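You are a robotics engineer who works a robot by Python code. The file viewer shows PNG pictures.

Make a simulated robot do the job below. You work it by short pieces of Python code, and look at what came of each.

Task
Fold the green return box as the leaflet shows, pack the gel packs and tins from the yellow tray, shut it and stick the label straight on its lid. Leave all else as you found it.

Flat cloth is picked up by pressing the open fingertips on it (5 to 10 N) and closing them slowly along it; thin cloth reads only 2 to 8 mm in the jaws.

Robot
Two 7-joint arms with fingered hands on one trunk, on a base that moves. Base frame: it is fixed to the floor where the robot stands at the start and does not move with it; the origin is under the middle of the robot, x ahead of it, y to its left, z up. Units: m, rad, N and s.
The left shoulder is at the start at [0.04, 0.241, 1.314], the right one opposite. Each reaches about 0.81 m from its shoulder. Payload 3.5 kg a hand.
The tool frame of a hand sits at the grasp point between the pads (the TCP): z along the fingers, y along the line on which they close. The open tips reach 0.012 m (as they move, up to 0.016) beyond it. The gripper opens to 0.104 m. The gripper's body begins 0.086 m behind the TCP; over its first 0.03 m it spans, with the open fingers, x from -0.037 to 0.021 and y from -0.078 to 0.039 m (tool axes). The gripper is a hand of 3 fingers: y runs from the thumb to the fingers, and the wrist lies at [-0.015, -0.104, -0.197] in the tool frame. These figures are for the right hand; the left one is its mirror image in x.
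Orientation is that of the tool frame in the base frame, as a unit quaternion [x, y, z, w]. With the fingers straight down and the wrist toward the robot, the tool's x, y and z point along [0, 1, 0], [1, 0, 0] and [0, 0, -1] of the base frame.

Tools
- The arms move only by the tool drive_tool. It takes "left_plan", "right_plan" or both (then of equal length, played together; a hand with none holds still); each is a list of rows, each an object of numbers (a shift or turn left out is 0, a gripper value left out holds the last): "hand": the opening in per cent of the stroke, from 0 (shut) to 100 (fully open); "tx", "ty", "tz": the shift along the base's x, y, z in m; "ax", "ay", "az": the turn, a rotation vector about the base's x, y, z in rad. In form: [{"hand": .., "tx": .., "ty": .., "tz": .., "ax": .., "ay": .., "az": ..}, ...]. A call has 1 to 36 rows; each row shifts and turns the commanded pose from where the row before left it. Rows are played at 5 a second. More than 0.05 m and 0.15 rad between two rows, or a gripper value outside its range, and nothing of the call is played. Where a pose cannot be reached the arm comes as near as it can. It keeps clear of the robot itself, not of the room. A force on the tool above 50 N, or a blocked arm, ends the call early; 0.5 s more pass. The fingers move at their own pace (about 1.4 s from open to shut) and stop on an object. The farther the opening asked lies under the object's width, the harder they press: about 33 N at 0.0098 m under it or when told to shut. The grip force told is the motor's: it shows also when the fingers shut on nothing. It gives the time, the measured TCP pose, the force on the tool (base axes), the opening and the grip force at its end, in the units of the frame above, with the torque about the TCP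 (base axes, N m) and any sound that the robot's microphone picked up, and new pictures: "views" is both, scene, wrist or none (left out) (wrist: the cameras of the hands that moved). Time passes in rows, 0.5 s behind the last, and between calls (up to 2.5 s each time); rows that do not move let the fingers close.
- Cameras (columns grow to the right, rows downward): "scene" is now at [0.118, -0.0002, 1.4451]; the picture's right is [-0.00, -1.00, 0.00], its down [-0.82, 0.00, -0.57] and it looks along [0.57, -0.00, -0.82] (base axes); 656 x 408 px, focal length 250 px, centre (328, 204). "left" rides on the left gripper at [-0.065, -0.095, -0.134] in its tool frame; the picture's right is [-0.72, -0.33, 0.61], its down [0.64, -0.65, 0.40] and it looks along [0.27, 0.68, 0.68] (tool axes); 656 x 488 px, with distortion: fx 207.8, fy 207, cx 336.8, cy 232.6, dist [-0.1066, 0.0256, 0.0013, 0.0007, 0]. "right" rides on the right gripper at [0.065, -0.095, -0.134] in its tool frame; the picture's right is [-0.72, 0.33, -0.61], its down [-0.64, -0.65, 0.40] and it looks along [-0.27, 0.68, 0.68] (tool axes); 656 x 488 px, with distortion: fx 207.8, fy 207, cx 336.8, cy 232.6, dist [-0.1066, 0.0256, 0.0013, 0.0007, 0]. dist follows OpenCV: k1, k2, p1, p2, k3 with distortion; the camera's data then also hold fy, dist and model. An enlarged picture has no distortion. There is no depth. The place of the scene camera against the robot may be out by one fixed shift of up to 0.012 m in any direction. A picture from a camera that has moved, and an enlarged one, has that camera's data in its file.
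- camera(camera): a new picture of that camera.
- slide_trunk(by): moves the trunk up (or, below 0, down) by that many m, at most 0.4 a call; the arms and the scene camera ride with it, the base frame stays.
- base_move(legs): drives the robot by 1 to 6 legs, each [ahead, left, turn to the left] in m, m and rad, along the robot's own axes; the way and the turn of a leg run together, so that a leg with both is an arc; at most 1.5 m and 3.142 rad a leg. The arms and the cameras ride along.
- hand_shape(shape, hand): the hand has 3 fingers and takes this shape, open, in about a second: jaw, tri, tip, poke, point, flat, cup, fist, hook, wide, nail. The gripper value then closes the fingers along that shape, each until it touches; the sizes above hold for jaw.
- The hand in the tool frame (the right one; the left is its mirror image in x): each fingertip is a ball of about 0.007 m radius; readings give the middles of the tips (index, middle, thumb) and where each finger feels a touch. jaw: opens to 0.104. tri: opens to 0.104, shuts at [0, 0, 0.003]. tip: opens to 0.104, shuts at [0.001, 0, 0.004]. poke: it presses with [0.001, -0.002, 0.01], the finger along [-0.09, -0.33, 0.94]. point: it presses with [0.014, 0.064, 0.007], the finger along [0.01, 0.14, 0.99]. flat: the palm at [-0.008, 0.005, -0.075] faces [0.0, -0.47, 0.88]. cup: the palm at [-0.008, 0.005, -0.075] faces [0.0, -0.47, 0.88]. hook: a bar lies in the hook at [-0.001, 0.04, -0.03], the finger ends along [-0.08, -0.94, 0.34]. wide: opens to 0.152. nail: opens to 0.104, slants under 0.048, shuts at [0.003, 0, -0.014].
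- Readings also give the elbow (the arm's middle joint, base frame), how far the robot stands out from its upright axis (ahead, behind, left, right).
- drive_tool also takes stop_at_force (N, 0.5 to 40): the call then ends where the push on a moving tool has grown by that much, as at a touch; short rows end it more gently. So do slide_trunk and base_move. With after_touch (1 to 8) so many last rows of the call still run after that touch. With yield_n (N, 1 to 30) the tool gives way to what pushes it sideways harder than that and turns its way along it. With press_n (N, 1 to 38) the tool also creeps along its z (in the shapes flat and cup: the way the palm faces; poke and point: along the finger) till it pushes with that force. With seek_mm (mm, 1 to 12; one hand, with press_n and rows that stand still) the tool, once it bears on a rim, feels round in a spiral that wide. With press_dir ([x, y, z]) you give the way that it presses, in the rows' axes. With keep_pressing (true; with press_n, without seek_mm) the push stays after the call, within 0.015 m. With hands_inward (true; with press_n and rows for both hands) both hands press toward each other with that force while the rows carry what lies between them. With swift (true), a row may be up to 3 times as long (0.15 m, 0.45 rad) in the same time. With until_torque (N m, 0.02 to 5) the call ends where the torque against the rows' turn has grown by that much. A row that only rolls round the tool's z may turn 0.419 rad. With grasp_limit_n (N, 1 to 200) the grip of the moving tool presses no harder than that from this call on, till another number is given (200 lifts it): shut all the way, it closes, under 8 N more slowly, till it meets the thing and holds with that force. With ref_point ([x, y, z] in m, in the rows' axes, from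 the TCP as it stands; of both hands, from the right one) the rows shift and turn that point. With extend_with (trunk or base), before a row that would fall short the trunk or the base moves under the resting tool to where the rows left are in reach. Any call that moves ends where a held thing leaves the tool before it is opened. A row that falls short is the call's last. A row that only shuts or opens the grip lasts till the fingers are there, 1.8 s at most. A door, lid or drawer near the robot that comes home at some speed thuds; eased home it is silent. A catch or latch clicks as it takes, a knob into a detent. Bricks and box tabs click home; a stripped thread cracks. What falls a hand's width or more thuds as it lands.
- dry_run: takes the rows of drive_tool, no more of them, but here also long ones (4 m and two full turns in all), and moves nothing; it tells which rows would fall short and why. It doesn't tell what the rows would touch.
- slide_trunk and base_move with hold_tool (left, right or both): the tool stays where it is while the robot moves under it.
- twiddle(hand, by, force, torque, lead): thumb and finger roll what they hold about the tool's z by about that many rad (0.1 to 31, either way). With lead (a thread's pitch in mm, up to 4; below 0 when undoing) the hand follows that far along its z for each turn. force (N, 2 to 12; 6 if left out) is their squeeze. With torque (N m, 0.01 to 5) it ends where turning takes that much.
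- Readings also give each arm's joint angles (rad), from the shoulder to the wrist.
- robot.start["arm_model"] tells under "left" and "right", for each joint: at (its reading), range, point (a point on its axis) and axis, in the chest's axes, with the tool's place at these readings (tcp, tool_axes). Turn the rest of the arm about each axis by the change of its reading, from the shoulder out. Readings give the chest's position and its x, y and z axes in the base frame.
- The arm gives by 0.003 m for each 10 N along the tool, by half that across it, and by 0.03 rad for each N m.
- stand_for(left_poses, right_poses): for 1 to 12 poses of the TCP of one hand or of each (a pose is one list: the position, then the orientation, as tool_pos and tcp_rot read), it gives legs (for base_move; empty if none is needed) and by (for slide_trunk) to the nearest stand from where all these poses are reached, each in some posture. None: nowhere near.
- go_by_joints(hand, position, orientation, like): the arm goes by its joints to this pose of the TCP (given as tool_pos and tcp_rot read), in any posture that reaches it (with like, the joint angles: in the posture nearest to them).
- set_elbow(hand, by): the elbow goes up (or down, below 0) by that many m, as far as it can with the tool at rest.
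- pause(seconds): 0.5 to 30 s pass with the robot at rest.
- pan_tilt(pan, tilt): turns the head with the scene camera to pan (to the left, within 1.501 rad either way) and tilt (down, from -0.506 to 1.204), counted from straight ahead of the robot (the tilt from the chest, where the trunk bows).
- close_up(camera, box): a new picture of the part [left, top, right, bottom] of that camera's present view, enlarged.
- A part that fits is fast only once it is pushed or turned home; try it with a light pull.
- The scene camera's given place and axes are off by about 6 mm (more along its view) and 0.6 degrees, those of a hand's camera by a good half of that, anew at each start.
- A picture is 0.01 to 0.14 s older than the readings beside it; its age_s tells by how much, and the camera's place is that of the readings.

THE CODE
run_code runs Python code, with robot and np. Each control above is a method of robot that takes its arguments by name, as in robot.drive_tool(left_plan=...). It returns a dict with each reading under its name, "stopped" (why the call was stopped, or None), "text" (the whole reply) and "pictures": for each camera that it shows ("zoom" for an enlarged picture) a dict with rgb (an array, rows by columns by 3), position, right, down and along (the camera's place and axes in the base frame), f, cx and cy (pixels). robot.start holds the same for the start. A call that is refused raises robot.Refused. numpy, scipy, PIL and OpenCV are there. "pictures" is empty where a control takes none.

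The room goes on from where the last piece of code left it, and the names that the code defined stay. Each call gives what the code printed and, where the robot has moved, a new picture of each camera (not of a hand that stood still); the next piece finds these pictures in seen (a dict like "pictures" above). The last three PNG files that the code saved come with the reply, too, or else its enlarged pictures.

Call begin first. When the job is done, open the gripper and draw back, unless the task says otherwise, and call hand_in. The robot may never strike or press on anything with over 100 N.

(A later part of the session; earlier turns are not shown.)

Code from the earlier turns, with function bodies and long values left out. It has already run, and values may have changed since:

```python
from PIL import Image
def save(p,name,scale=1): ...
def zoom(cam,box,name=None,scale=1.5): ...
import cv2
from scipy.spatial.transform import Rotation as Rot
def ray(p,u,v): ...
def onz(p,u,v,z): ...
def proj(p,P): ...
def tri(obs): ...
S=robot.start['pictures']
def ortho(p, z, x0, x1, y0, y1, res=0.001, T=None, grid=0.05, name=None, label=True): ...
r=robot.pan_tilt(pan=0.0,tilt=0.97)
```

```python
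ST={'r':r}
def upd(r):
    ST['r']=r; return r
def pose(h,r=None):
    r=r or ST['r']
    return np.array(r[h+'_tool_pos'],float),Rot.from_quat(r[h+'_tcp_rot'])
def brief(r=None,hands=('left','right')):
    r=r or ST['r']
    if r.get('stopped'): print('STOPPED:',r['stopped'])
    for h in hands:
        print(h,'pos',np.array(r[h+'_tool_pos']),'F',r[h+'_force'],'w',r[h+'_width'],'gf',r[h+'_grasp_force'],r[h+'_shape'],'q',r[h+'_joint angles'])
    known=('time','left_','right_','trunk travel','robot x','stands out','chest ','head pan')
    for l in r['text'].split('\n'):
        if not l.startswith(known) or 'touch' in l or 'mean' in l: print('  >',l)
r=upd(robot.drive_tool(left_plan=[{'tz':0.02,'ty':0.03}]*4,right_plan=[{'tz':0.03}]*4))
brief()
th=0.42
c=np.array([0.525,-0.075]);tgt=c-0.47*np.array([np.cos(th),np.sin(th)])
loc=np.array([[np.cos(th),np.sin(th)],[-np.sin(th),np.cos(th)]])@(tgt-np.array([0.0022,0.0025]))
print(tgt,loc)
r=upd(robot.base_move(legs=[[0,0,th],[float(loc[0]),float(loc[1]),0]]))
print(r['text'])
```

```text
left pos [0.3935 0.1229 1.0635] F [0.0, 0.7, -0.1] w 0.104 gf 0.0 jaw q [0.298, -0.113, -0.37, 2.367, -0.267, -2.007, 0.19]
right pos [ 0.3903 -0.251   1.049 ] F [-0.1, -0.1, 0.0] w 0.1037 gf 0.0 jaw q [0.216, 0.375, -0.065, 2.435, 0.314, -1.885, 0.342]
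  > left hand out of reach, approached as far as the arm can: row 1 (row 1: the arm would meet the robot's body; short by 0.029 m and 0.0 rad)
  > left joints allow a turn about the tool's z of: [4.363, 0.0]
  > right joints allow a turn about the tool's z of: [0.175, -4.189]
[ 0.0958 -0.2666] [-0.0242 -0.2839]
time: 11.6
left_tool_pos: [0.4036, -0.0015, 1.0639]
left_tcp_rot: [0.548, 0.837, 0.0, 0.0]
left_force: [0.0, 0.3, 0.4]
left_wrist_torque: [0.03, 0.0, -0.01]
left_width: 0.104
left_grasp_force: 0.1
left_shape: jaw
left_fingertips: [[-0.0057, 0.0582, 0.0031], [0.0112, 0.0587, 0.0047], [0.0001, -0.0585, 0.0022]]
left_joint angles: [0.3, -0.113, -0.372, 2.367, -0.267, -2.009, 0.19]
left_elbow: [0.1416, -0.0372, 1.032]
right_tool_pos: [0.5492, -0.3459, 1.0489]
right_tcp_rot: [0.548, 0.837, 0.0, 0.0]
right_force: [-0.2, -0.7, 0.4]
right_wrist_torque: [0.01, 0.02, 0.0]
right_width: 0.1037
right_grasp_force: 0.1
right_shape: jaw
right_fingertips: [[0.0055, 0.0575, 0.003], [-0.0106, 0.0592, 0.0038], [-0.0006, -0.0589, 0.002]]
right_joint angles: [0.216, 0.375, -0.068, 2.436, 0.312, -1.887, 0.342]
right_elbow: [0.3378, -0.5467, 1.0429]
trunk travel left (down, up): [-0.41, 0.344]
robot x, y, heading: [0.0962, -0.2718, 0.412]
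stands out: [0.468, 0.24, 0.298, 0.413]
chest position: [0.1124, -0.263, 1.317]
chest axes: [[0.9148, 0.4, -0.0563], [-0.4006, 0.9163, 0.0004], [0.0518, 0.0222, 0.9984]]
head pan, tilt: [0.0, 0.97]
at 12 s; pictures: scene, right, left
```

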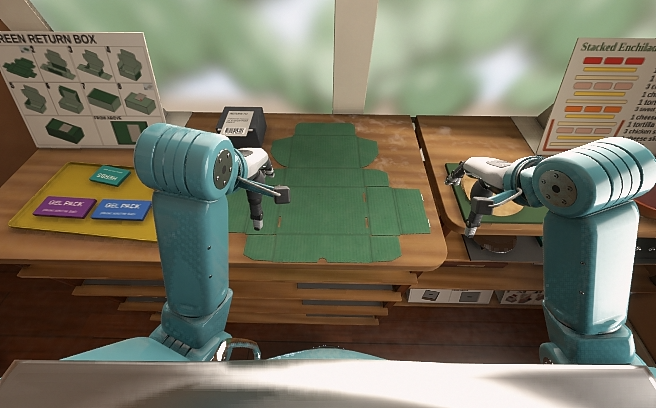

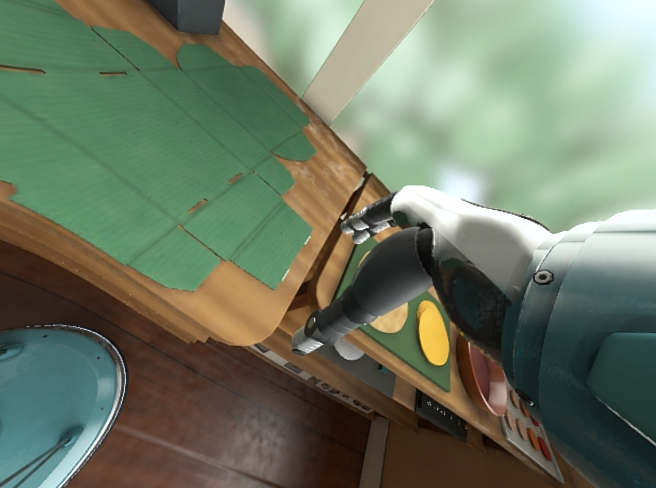

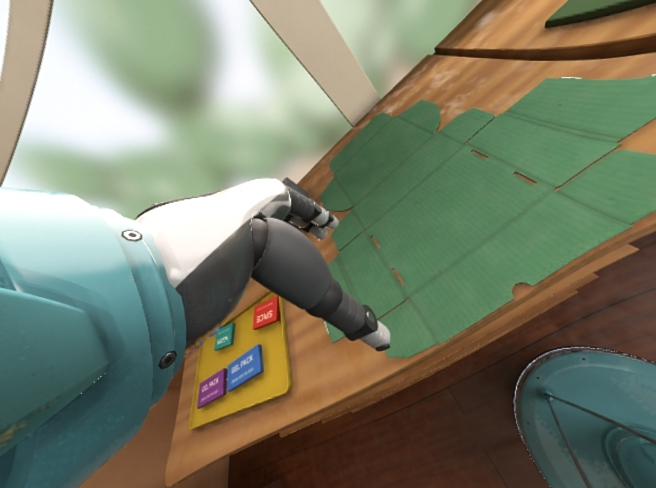

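```python
AM=robot.start['arm_model']
def fk_chest(h,q):
    m=AM[h];Rm=np.eye(3);t=np.zeros(3);pts=[];axs=[]
    for i in range(7):
        a=np.array(m['axis'][i]);a=a/np.linalg.norm(a);p=np.array(m['point'][i])
        pts.append(Rm@p+t);axs.append(Rm@a)
        Ri=Rot.from_rotvec(a*(q[i]-m['at'][i])).as_matrix()
        t=Rm@(p-Ri@p)+t;Rm=Rm@Ri
    return Rm@np.array(m['tcp'])+t,Rm@np.array(m['tool_axes']).T,np.array(pts),np.array(axs)
def fk(h,q,r=None):
    r=r or ST['r'];C=np.array(r['chest axes']).T;o=np.array(r['chest position'])
    p,Rm,pts,axs=fk_chest(h,q)
    return C@p+o,C@Rm,pts@C.T+o,axs@C.T
for h in('left','right'):
    print(fk(h,ST['r'][h+'_joint angles'])[0],ST['r'][h+'_tool_pos'])
r=upd(robot.slide_trunk(by=0.15));brief()
print(r['chest position'],r['chest axes'])
WF=[0.525,-0.075,0.412]
def Rw(): return Rot.from_rotvec([0,0,WF[2]])
def w2b(p): return Rw().apply(np.array(p,float))+np.array([WF[0],WF[1],0])
def b2w(p): return Rw().inv().apply(np.array(p,float)-np.array([WF[0],WF[1],0]))
def wpose(h,r=None):
    p,R=pose(h,r); return b2w(p),Rw().inv()*R
print(wpose('left')[0],wpose('right')[0])
RD=Rot.from_matrix(np.array([[0,1,0],[1,0,0],[0,0,-1.]]).T)  # fingers down, wrist toward robot (work axes)
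def mkrows(p0,R0,wps,step=0.02,astep=0.1,g0=None):
    # wps: list of (pos_w,R_w,grip or None[,n]) ; returns rows in base axes
    rows=[]
    for wp in wps:
        p,R,g=wp[:3]
        p=p0 if p is None else np.array(p,float);R=R0 if R is None else R
        d=p-p0;rv=(R*R0.inv()).as_rotvec()
        n=wp[3] if len(wp)>3 else max(1,int(np.ceil(max(np.linalg.norm(d)/step,np.linalg.norm(rv)/astep)-1e-6)))
        db=Rw().apply(d)/n;rb=Rw().apply(rv)/n
        for i in range(n):
            row=dict(tx=float(db[0]),ty=float(db[1]),tz=float(db[2]),ax=float(rb[0]),ay=float(rb[1]),az=float(rb[2]))
            if g is not None: row['hand']=float(g)
            rows.append(row)
        p0,R0=p,R
    return rows
def wb(r=None,hands=('left','right')):
    r=r or ST['r']
    if r.get('stopped'): print('STOPPED:',r['stopped'])
    for h in hands:
        p,R=wpose(h,r);M=R.as_matrix()
        print(h,'W',p,'z',M[:,2].round(2),'y',M[:,1].round(2),'Fw',Rw().inv().apply(r[h+'_force']).round(1),'w',r[h+'_width'],'gf',r[h+'_grasp_force'],r[h+'_shape'],'q',r[h+'_joint angles'])
    known=('time','left_','right_','trunk travel','robot x','stands out','chest ','head pan','left joints allow','right joints allow')
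    for l in r['text'].split('\n'):
        if not l.startswith(known) or 'touch' in l or 'mean' in l or 'feel' in l: print('  >',l)
def go(h,wps,step=0.03,astep=0.12,quiet=False,**kw):
    p0,R0=wpose(h)
    rows=mkrows(p0,R0,wps,step,astep)
    for i in range(0,len(rows),36):
        r=upd(robot.drive_tool(**{h+'_plan':rows[i:i+36]},**kw))
        if r['stopped'] or 'out of reach' in r['text']: break
    if not quiet or r['stopped'] or 'out of reach' in r['text']: wb(r,(h,))
    return r
def dry(h,wps,step=0.045,astep=0.14):
    p0,R0=wpose(h)
    r=robot.dry_run(**{h+'_plan':mkrows(p0,R0,wps,step,astep)})
    print(r['text']);return r
go('left',[([-0.05,0.33,1.18],RD,None)])
go('right',[([-0.05,-0.30,1.18],RD,None)])
```

```text
[ 0.4039 -0.0007  1.0649] [0.4036, -0.0015, 1.0639]
[ 0.5505 -0.3447  1.0498] [0.5492, -0.3459, 1.0489]
left pos [ 0.403  -0.0014  1.2123] F [-0.1, 0.1, 0.4] w 0.104 gf 0.0 jaw q [0.342, 0.016, -0.422, 2.306, -0.126, -2.011, 0.354]
right pos [ 0.5512 -0.3453  1.1971] F [-0.5, 0.9, 0.0] w 0.1037 gf 0.0 jaw q [0.216, 0.424, -0.112, 2.374, 0.342, -1.847, 0.391]
[0.0973, -0.2711, 1.466] [[0.9162, 0.4006, -0.0106], [-0.4006, 0.9162, 0.0], [0.0097, 0.0043, 0.9999]]
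[-0.0823  0.1163  1.2123] [-0.0842 -0.2582  1.1971]
left W [-0.0495  0.3292  1.1825] z [-0. -0. -1.] y [ 1. -0. -0.] Fw [0.6 0.6 0.5] w 0.104 gf 0.1 jaw q [0.19, 0.504, 0.11, 2.145, 0.503, -1.662, 0.183]
right W [-0.0514 -0.302   1.1813] z [ 0.  0. -1.] y [1. 0. 0.] Fw [ 0.2 -0.6 -1.6] w 0.1037 gf 0.0 jaw q [0.22, 0.475, -0.023, 2.197, 0.422, -1.695, 0.29]
at 17 s; pictures: scene, right, left
```

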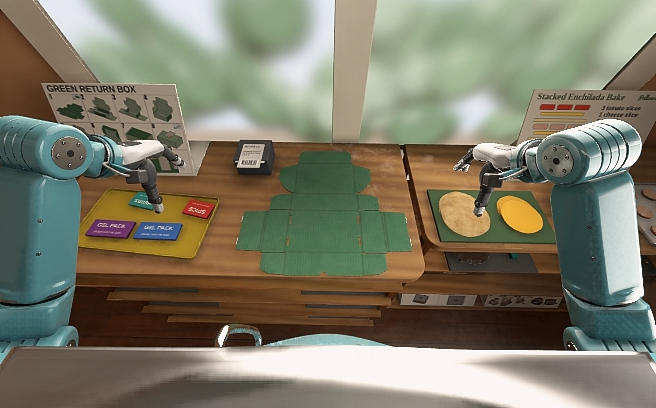

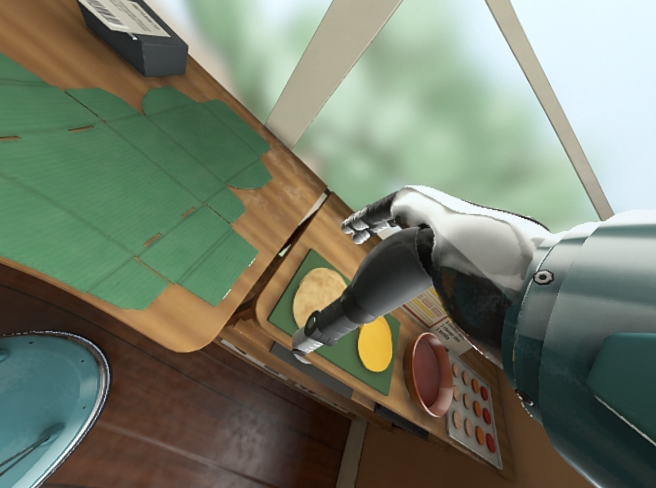

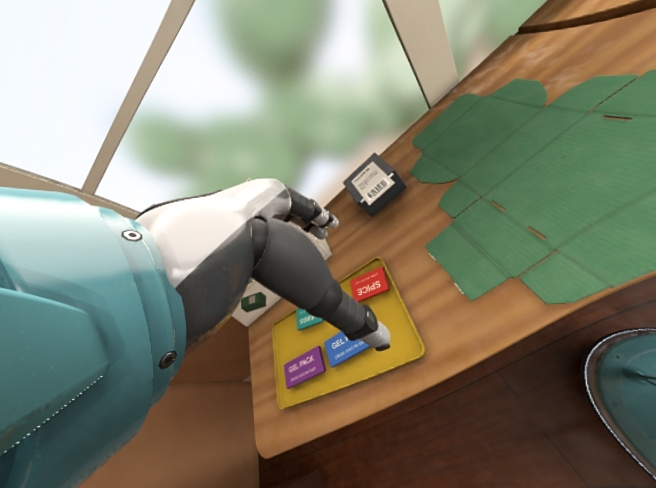

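```python
z0=zoom('scene',[215,135,435,285])
ortho(z0,0.902,-0.2,0.42,-0.32,0.32,res=0.0005,T=WF,grid=0.05,name='a.png');
z=zoom('right',[60,0,200,90],'b.png',1.5)
z=zoom('left',[330,140,420,225],'c.png',1.5)
```

```text
at 17 s; pictures: a.png, b.png, c.png
```

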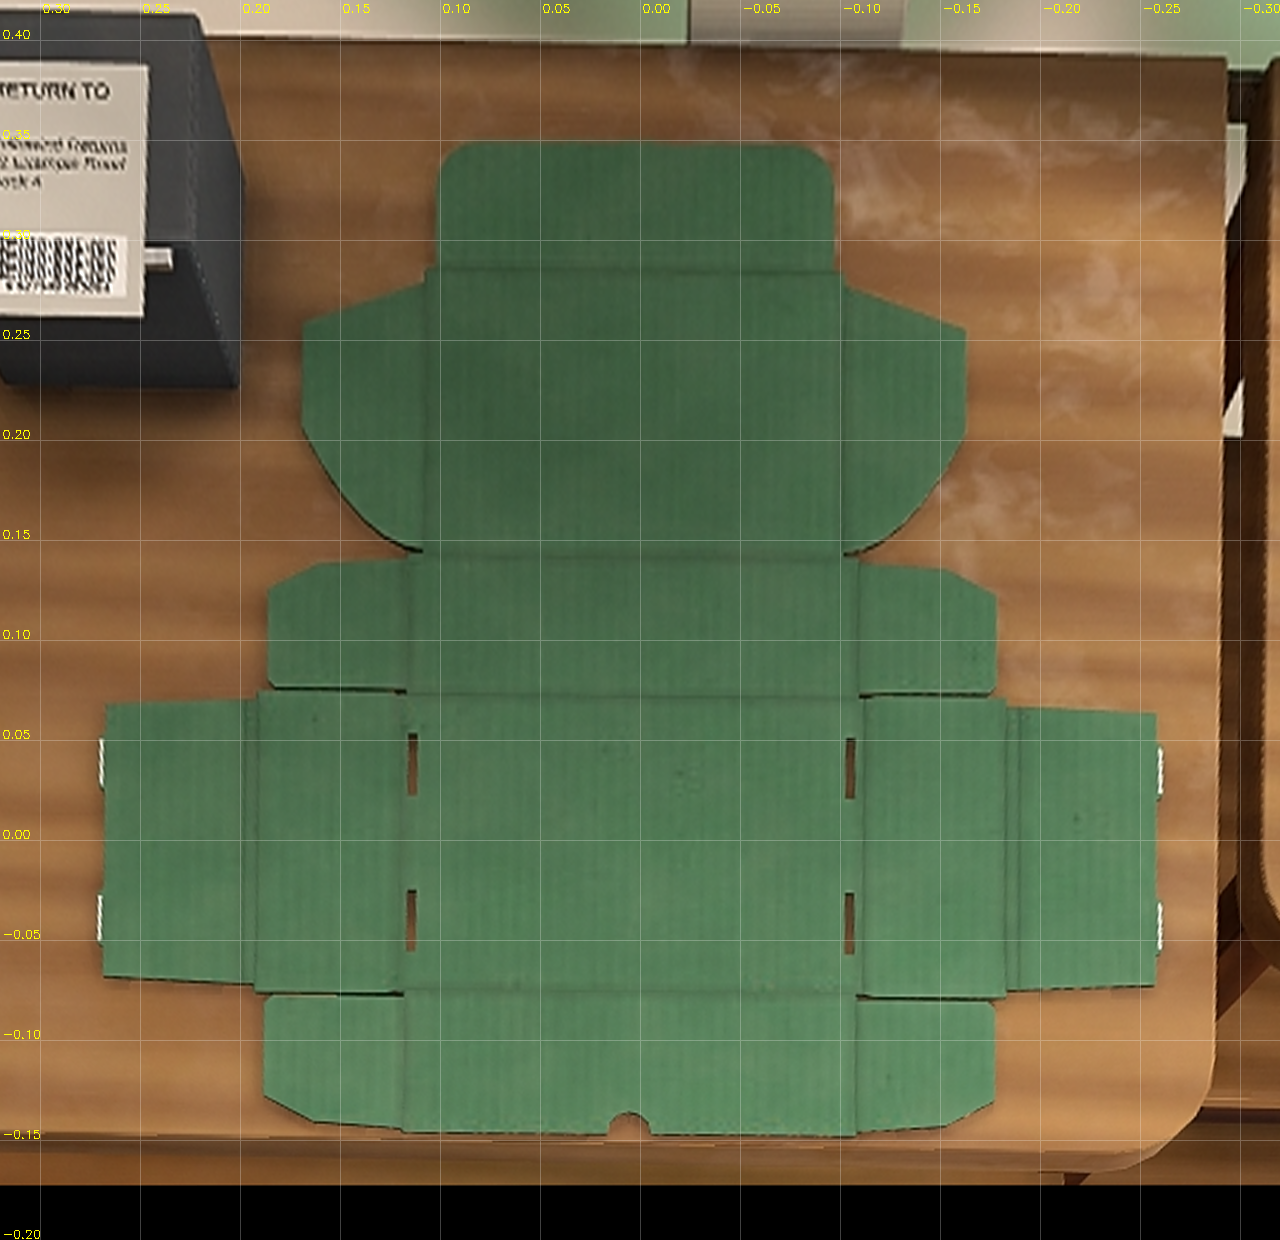

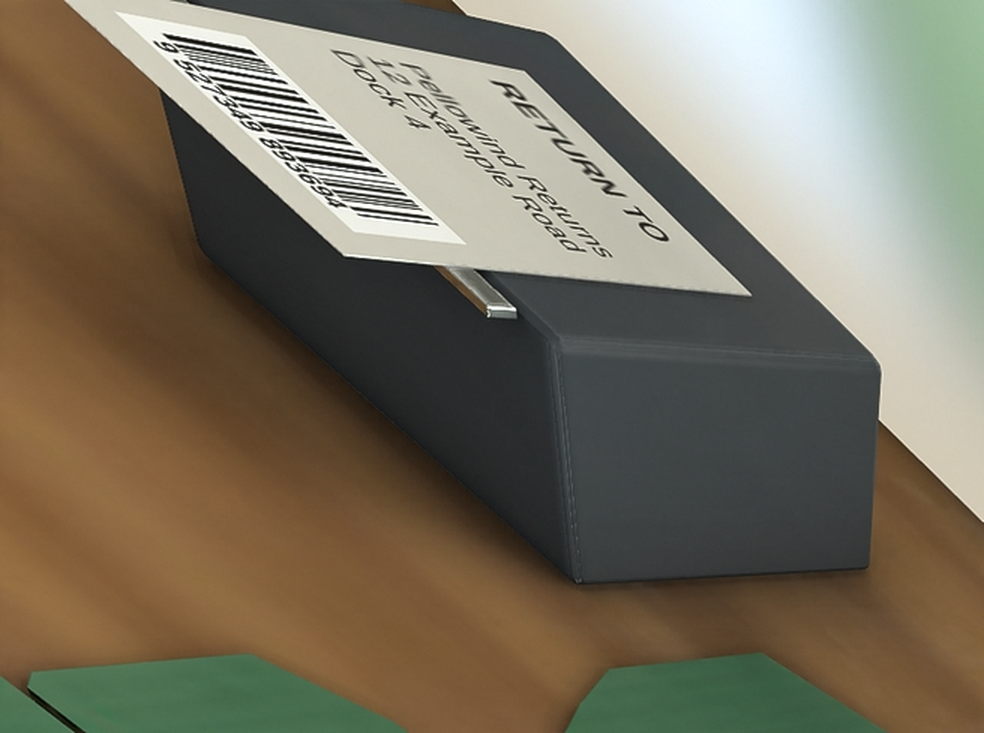

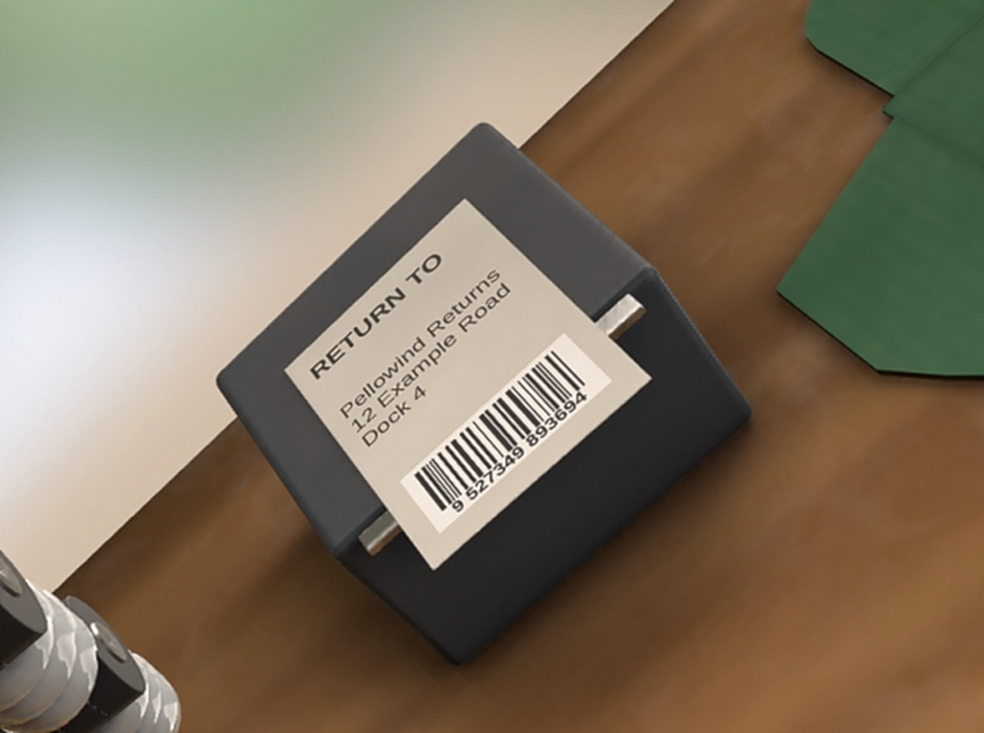

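```python
WF[:2]=list(w2b([-0.002,0.0045,0])[:2]); WF[2]=0.412-0.008
r=upd(robot.hand_shape(shape='nail',hand='right'));print(r['right_fingertips'],r['right_width'])
r=go('right',[([-0.03,-0.14,1.12],RD,38),(None,None,38,4)])
print(r['right_fingertips'],r['right_width'])
def zoomat(cam,Pw,half,name,scale=1.5,pic=None):
    p=pic or robot.camera(camera=cam)['pictures'][cam]
    u,v=proj(p,w2b(Pw))[0];H,W=p['rgb'].shape[:2]
    hw=half;hh=half*H/W
    u=min(max(u,hw),W-hw);v=min(max(v,hh),H-hh)
    return zoom(cam,[u-hw,v-hh,u+hw,v+hh],name,scale)
p,R=wpose('right')
zoomat('left',p+[0,0,0.04],70,'a.png');
zoomat('right',p+[0,0,0.01],70,'b.png');
zoomat('scene',p+[0,0,0.04],70,'c.png');
```

```text
[[0.0009, 0.058, 0.0032], [-0.0094, -0.004, -0.0449], [-0.0006, -0.0589, 0.002]] 0.103
right W [-0.0286 -0.139   1.1195] z [-0. -0. -1.] y [ 1. -0. -0.] Fw [-0.2 -0.1  0.2] w 0.0409 gf 0.2 nail q [0.318, 0.202, -0.52, 1.993, -0.005, -1.607, 0.562]
  > left_mean force: [-0.15, -0.21, -0.38]
  > right_mean force: [-0.26, -0.12, 0.14]
[[0.0008, 0.0271, -0.0139], [-0.0083, -0.0035, -0.0459], [0.0011, -0.0278, -0.0158]] 0.0409
at 20 s; pictures: scene, right, a.png, b.png, c.png
```

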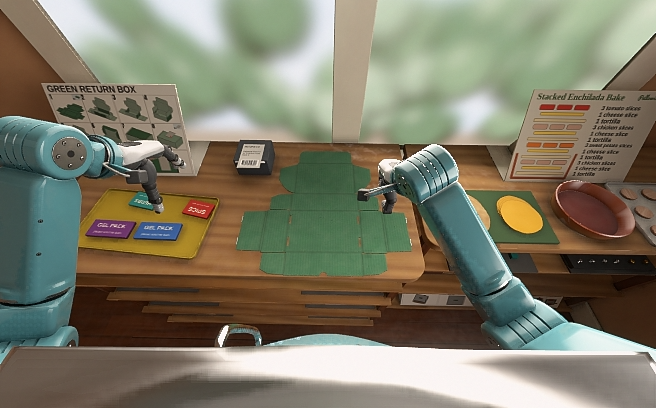

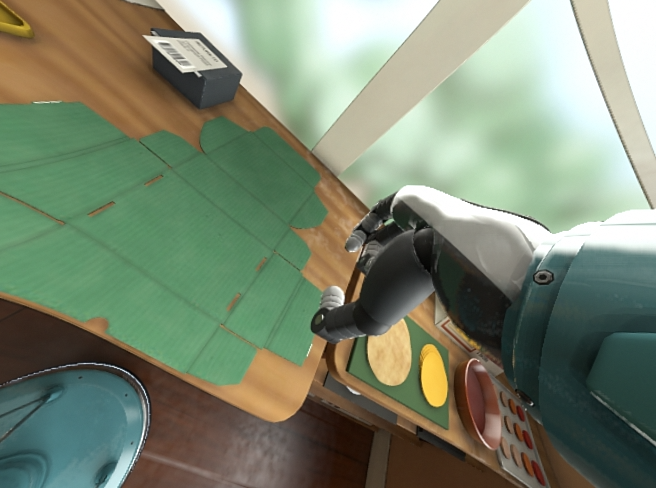

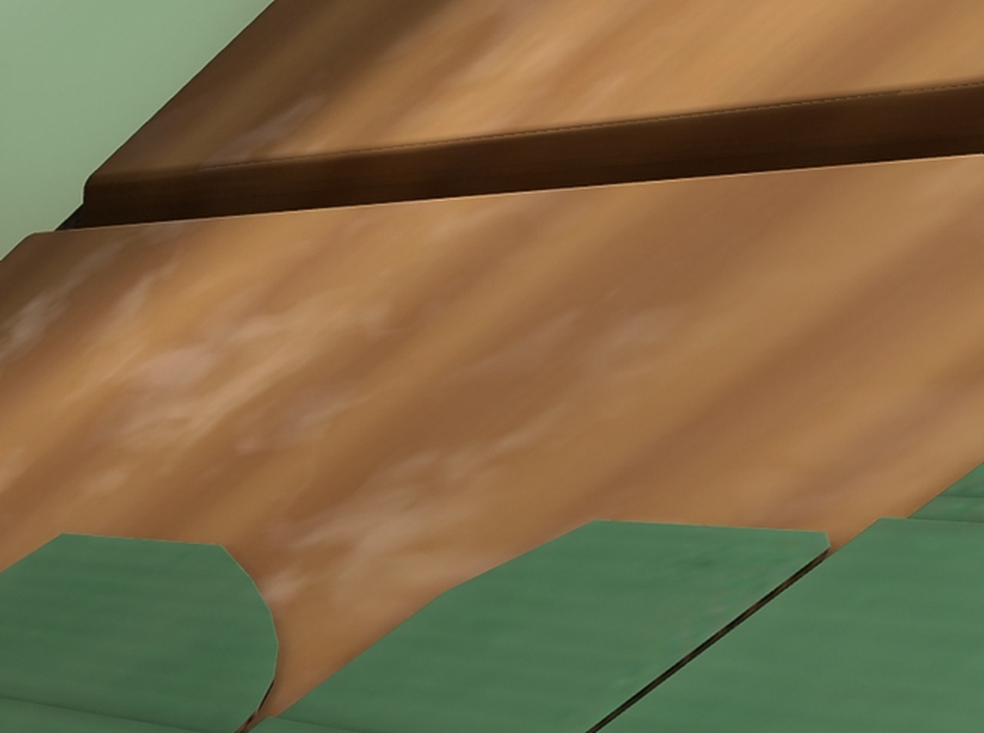

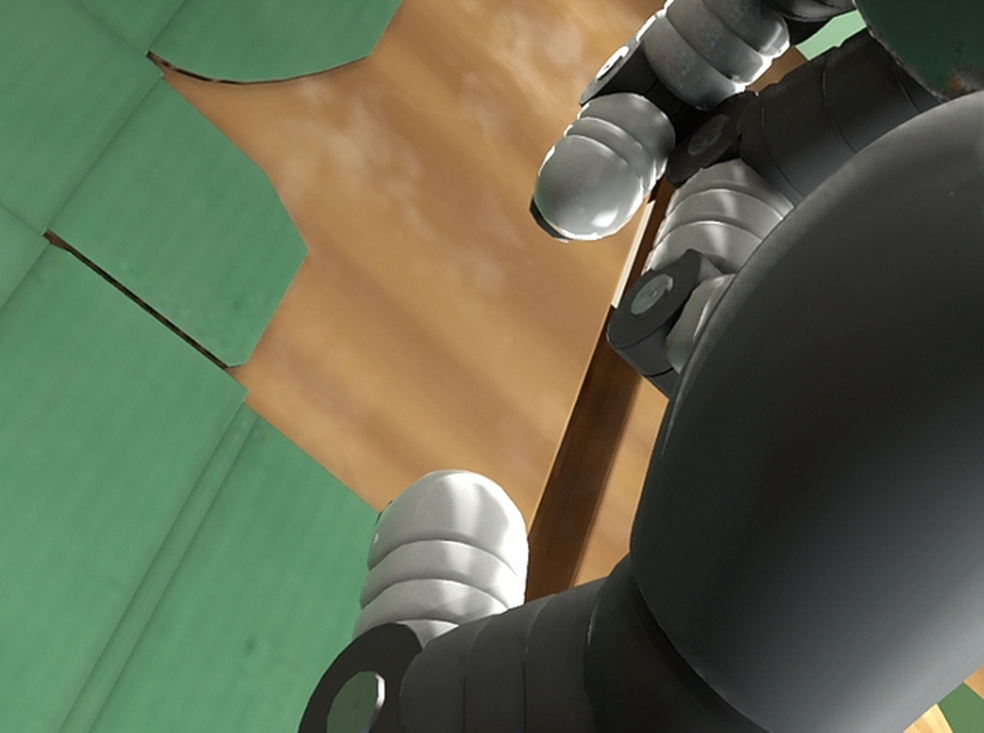

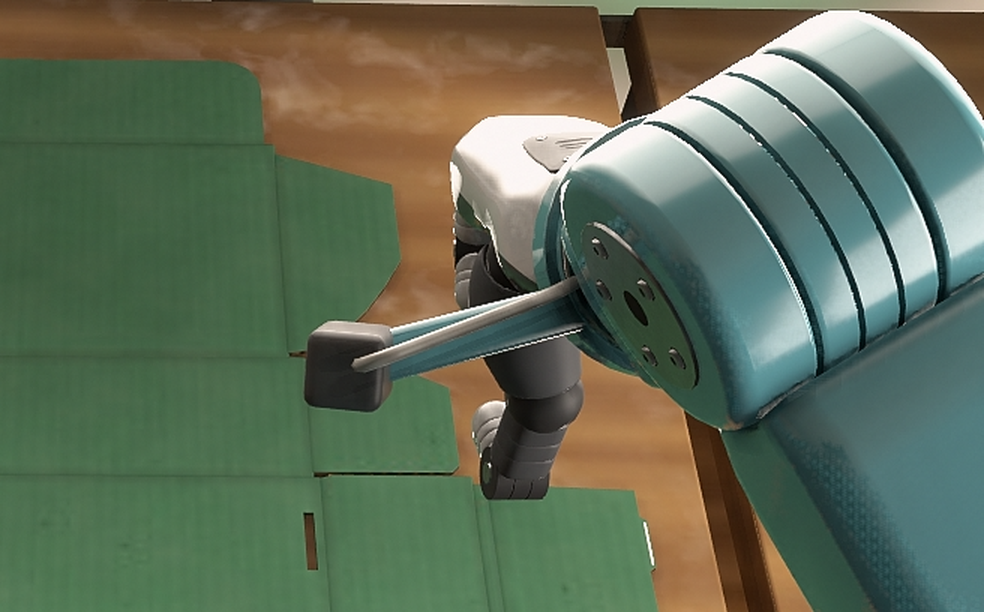

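```python
def Rzy(z,y):
    z=np.array(z,float);z/=np.linalg.norm(z);y=np.array(y,float);y=y-z*(y@z);y/=np.linalg.norm(y)
    return Rot.from_matrix(np.stack([np.cross(y,z),y,z],1))
cam=robot.camera(camera='scene')['pictures']['scene']
cw=b2w(cam['position']);print(cw)
Rs=Rzy([0,1,0],[0.75,0,0.66])
dry('right',[([-0.05,-0.05,1.25],Rs,None)])
```

```text
[-0.3759 -0.0153  1.5968]
every row is in reach
right fingertips at the last pose, as now bent (base frame): [[0.519, -0.141, 1.268], [0.517, -0.178, 1.24], [0.482, -0.158, 1.231]]
at 20 s; pictures: scene
```

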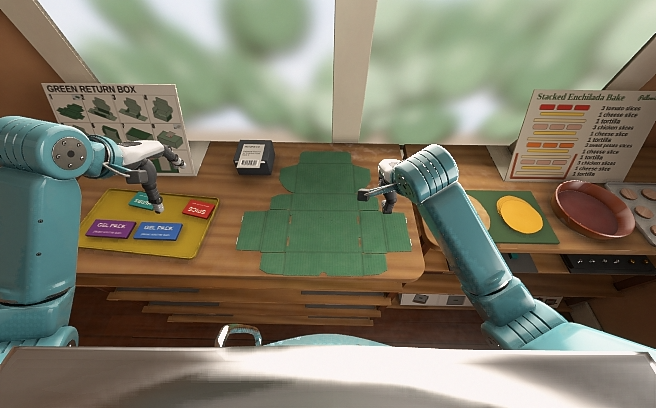

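```python
go('right',[([-0.05,-0.1,1.2],None,None),([-0.05,0.0,1.25],Rs,None)])
def planeview(p,O,U,V,u0,u1,v0,v1,res=0.0004,grid=0.01,name=None):
    # O,U,V in work frame; picture right=U, up=V
    W=int(round((u1-u0)/res));H=int(round((v1-v0)/res))
    us=u0+(np.arange(W)+.5)*res;vs=v1-(np.arange(H)+.5)*res
    A,B=np.meshgrid(us,vs)
    P=w2b(np.array(O)+A.reshape(-1,1)*np.array(U)+B.reshape(-1,1)*np.array(V))
    uv=proj(p,P);uv[((P-p['position'])@p['along'])<0.01]=-10
    uv=uv.reshape(H,W,2).astype(np.float32)
    im=cv2.remap(np.ascontiguousarray(p['rgb']),uv[...,0]-.5,uv[...,1]-.5,cv2.INTER_CUBIC)
    ov=im.copy()
    for u in np.arange(np.ceil(u0/grid),np.floor(u1/grid)+1)*grid:
        c=int(round((u-u0)/res));cv2.line(ov,(c,0),(c,H),(255,255,255),1)
    for v in np.arange(np.ceil(v0/grid),np.floor(v1/grid)+1)*grid:
        c=int(round((v1-v)/res));cv2.line(ov,(0,c),(W,c),(255,255,255),1)
    im=cv2.addWeighted(im,.75,ov,.25,0)
    for k in np.arange(np.ceil(u0/grid),np.floor(u1/grid)+1):
        if k%2==0: cv2.putText(im,f'{k*grid*1000:.0f}',(int((k*grid-u0)/res)+1,11),0,.35,(255,255,0),1)
    for k in np.arange(np.ceil(v0/grid),np.floor(v1/grid)+1):
        if k%2==0: cv2.putText(im,f'{k*grid*1000:.0f}',(1,int((v1-k*grid)/res)-1),0,.35,(255,255,0),1)
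    if name: Image.fromarray(im).save(name)
    return im
def handprof(txt):
    p,R=wpose('right');M=R.as_matrix()
    z=zoomat('scene',p+M[:,2]*-0.06,105,None)
    im=planeview(z,p,-M[:,2],M[:,1],-0.03,0.15,-0.11,0.12,res=0.0004)
    for t in ST['r']['right_fingertips']:
        cv2.circle(im,(int((-t[2]+0.03)/0.0004),int((0.12-t[1])/0.0004)),int(0.007/0.0004),(255,0,0),1)
    cv2.putText(im,txt,(200,30),0,.7,(255,0,0),2)
    print(txt,ST['r']['right_fingertips'],ST['r']['right_width'])
    return im
ims=[handprof('nail38')]
go('right',[(None,None,0,5)],quiet=True);ims.append(handprof('nail0'))
for s in ['point','poke','flat']:
    upd(robot.hand_shape(shape=s,hand='right'));ims.append(handprof(s))
upd(robot.hand_shape(shape='jaw',hand='right'));ims.append(handprof('jaw100'))
go('right',[(None,None,50,5)],quiet=True);ims.append(handprof('jaw50'))
go('right',[(None,None,0,5)],quiet=True);ims.append(handprof('jaw0'))
upd(robot.hand_shape(shape='wide',hand='right'));ims.append(handprof('wide'))
for i,n in enumerate('abc'): Image.fromarray(np.hstack(ims[3*i:3*i+3])).save(n+'.png')
```

```text
right W [-0.0476 -0.0014  1.2512] z [0. 1. 0.] y [ 0.75 -0.    0.66] Fw [-0.1  0.6 -0.4] w 0.0408 gf 0.1 nail q [0.129, 0.11, -0.3, 1.588, 2.201, -0.78, -0.908]
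nail38 [[0.0008, 0.0271, -0.0139], [-0.0083, -0.0035, -0.0459], [0.0011, -0.0278, -0.0158]] 0.0408
nail0 [[0.0052, 0.0029, -0.0135], [-0.0095, -0.0041, -0.0542], [0.0025, -0.006, -0.0151]] 0.0
point [[0.0126, 0.0629, -0.0003], [-0.0102, -0.0071, -0.0552], [0.0189, 0.0334, -0.0263]] 0.0
poke [[0.0009, 0.0039, 0.0039], [-0.0085, -0.0036, -0.0453], [0.0129, 0.0009, -0.038]] 0.0
flat [[0.0103, 0.0934, -0.0205], [-0.0112, 0.1028, -0.0161], [0.0452, 0.0542, -0.0464]] 0.0
jaw100 [[0.0058, 0.0641, 0.0011], [-0.0109, 0.0633, 0.0032], [0.0084, -0.052, 0.0039]] 0.0997
jaw50 [[0.006, 0.0328, 0.004], [-0.011, 0.0327, 0.0036], [-0.0004, -0.0341, 0.0033]] 0.0517
jaw0 [[0.0057, 0.0005, 0.0035], [-0.0118, 0.0001, 0.0037], [-0.0022, -0.0008, 0.0004]] 0.0
wide [[0.0059, 0.0812, -0.0123], [-0.0103, 0.079, -0.0096], [-0.0003, -0.0773, -0.0099]] 0.145
at 40 s; pictures: scene, right, a.png, b.png, c.png
```

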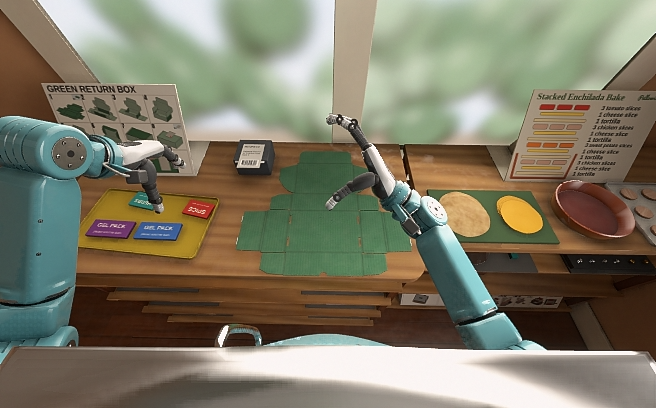

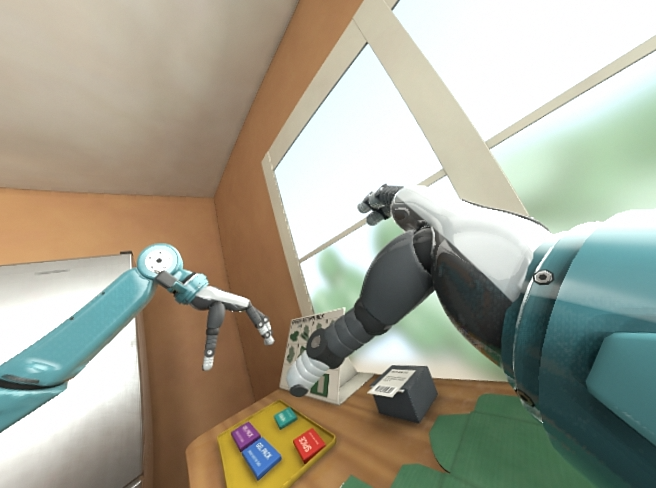

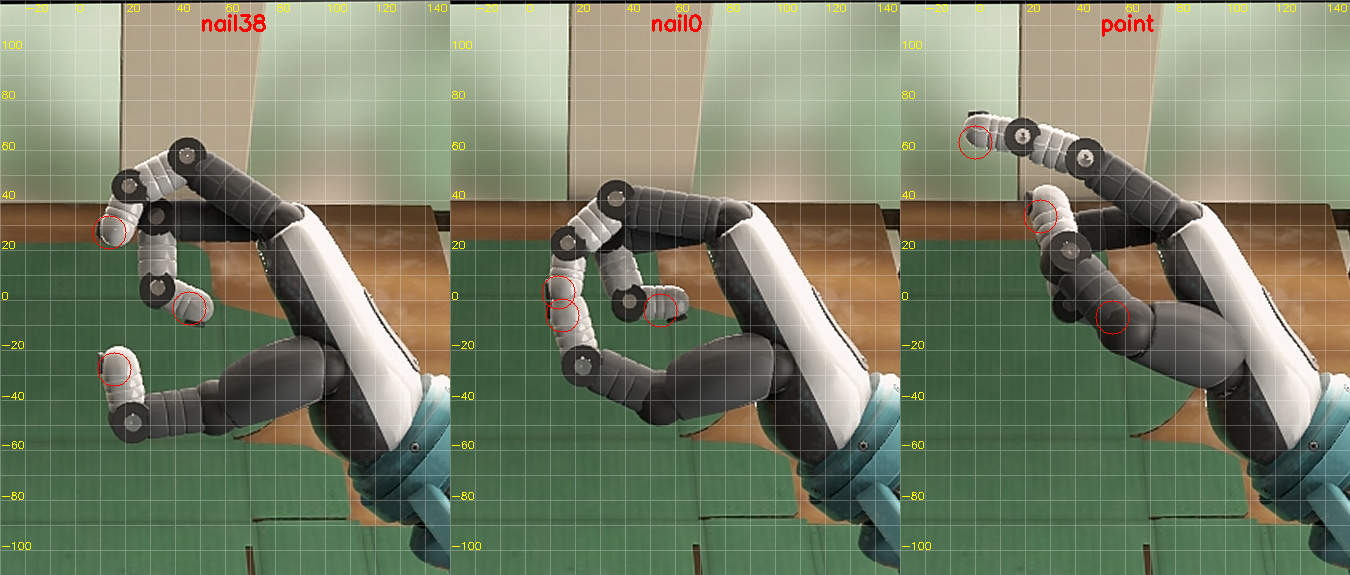

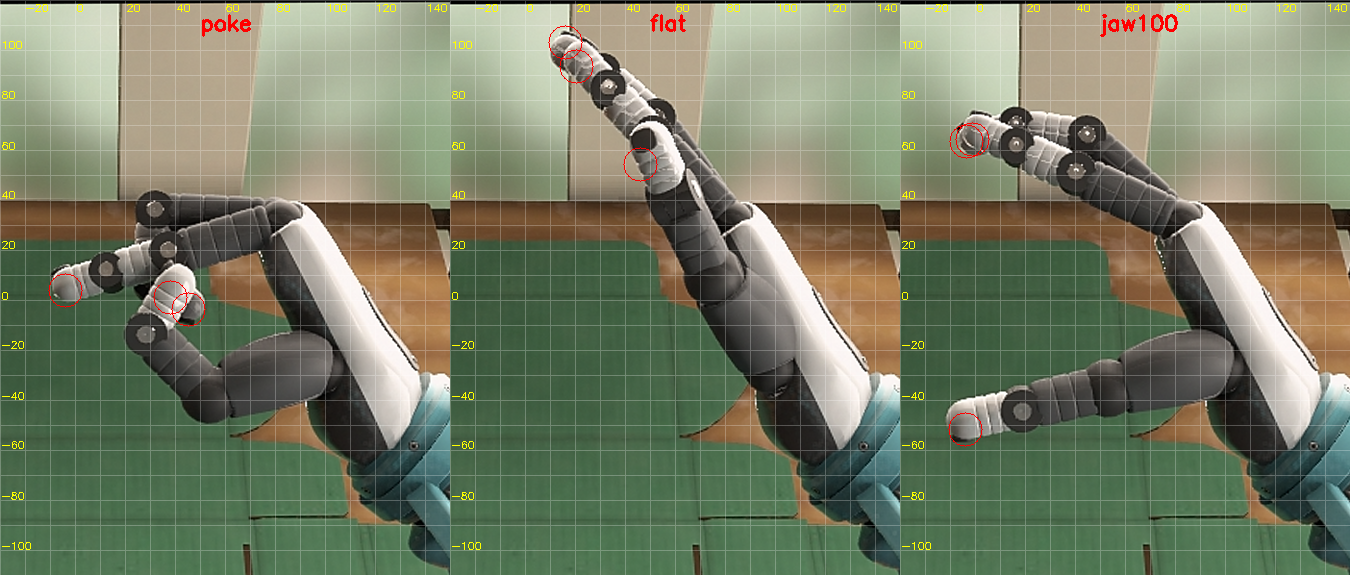

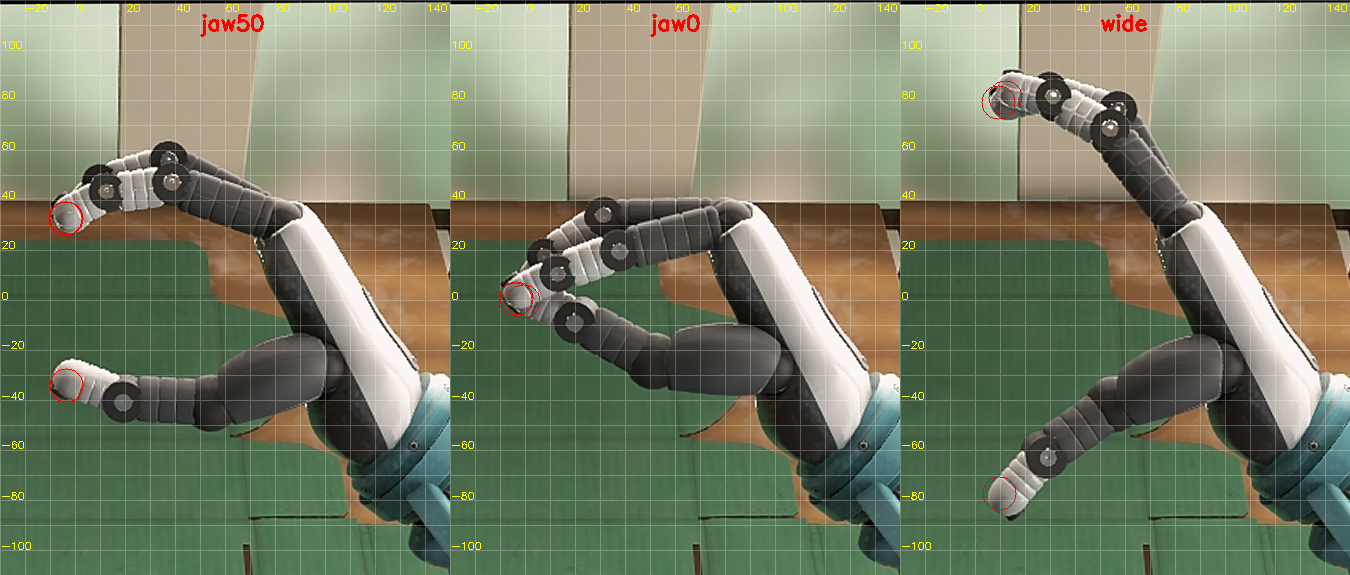

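```python
from scipy.optimize import least_squares
def Z(deg): return Rot.from_rotvec([0,0,np.radians(deg)])
def Yr(deg): return Rot.from_rotvec([0,np.radians(deg),0])
def Xr(deg): return Rot.from_rotvec([np.radians(deg),0,0])
def ik(h,pw,Rw_,q0=None,dz=0,dx=0,dy=0):
    r=ST['r'];q0=np.array(q0 if q0 is not None else r[h+'_joint angles'],float)
    pb=w2b(np.array(pw)-[dx,dy,dz]);Rb=(Rw()*Rw_).as_matrix()
    lo,hi=np.array(AM[h]['range']).T
    def f(q):
        p,M,_,_=fk(h,q)
        return np.r_[(p-pb)*10,Rot.from_matrix(M@Rb.T).as_rotvec(),(q-q0)*0.004]
    s=least_squares(f,np.clip(q0,lo+1e-3,hi-1e-3),bounds=(lo,hi))
    return s.x,np.linalg.norm(s.fun[:3])/10,np.linalg.norm(s.fun[3:6])
upd(robot.hand_shape(shape='flat',hand='right'))
go('right',[([-0.1,-0.25,1.15],Z(30)*RD,None)])
upd(robot.slide_trunk(by=-0.08));wb()
print(b2w(ST['r']['chest position']))
for yaw in (0,-30,-60,-90):
    for dz in (0,-0.06):
        q,e,ea=ik('left',[-0.02,0.02,0.912],Z(yaw)*RD,dz=dz);print(yaw,dz,q.round(2),round(e,4),round(ea,3))
dry('left',[([0,0.03,1.05],Z(-80)*RD,None),([0,0.03,0.91],None,None)])
```

```text
right W [-0.101  -0.2479  1.1471] z [-0.  0. -1.] y [0.87 0.5  0.  ] Fw [ 0.7 -0.6  0.2] w 0.0 gf 0.0 flat q [0.377, 1.131, -0.681, 2.283, 0.808, -1.049, 0.471]
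left W [-0.0509  0.3248  1.1033] z [ 0.  0. -1.] y [1.   0.01 0.  ] Fw [ 0.1 -0.2 -1. ] w 0.104 gf 0.1 jaw q [0.169, 0.639, 0.049, 2.166, 0.574, -1.585, 0.305]
right W [-0.1006 -0.2466  1.0687] z [-0.  0. -1.] y [0.87 0.5  0.  ] Fw [ 0.  -0.2  0. ] w 0.0 gf 0.1 flat q [0.325, 1.11, -0.609, 2.3, 0.798, -1.073, 0.452]
[-0.4625 -0.0153  1.3887]
0 0 [ 0.26 -0.04 -0.63  1.49 -0.29 -1.18  0.68] 0.0 0.0
0 -0.06 [ 0.31 -0.02 -0.65  1.67 -0.23 -1.39  0.65] 0.0 0.0
-30 0 [ 0.3   0.08 -0.59  1.51  0.18 -1.05  0.07] 0.0 0.0
-30 -0.06 [ 0.35  0.1  -0.6   1.69  0.21 -1.24  0.11] 0.0 0.0
-60 0 [ 0.41  0.11 -0.55  1.36  0.65 -1.09 -0.62] 0.0 0.0
-60 -0.06 [ 0.45  0.15 -0.56  1.54  0.65 -1.26 -0.5 ] 0.0 0.0
-90 0 [ 0.57  0.01 -0.45  1.05  0.85 -1.33 -1.28] 0.0 0.0
-90 -0.06 [ 0.59  0.07 -0.48  1.27  0.89 -1.46 -1.12] 0.0 0.0
every row is in reach
left fingertips at the last pose, as now bent (base frame): [[0.537, -0.095, 0.906], [0.551, -0.087, 0.905], [0.478, 0.006, 0.907]]
at 46 s; pictures: scene, right, left
```

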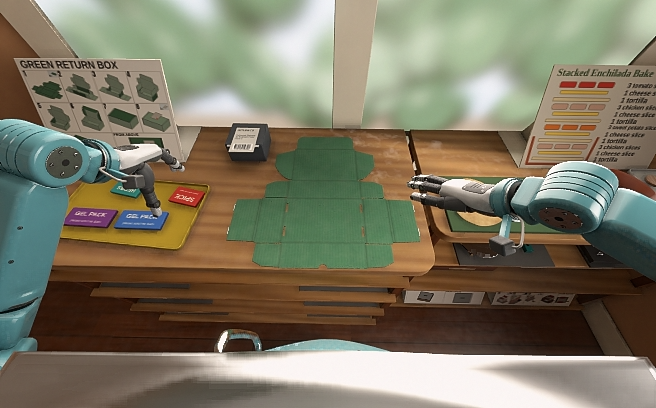

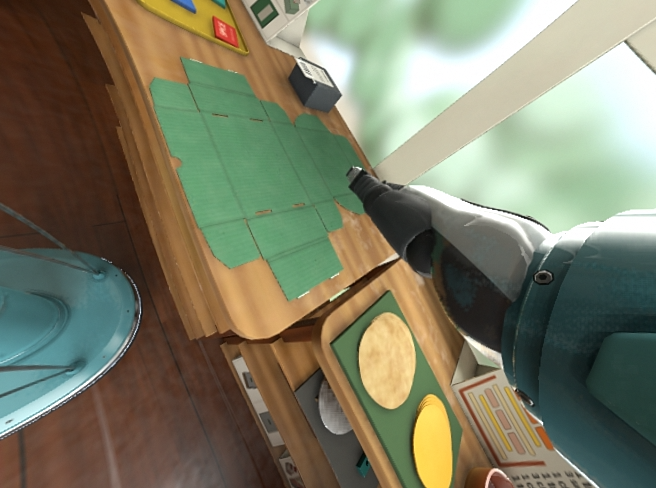

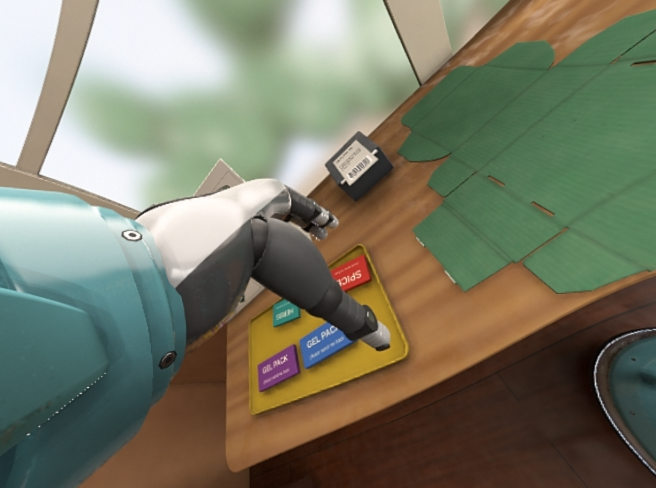

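```python
go('left',[([-0.15,0.2,1.2],Z(-60)*RD,None)])
P0=robot.camera(camera='scene')['pictures']['scene']
ortho(P0,0.9,-0.2,0.45,-0.5,0.9,res=0.001,T=WF,grid=0.05,name='a.png');
pl=robot.camera(camera='left')['pictures']['left']
print(b2w(pl['position']))
```

```text
left W [-0.1524  0.2004  1.2011] z [-0.  0. -1.] y [ 0.5  -0.87 -0.  ] Fw [0.5 0.1 0.4] w 0.104 gf 0.0 jaw q [0.456, 0.824, -0.091, 2.4, 1.417, -1.7, -0.084]
[-0.2554  0.2487  1.335 ]
at 48 s; pictures: scene, left, a.png
```

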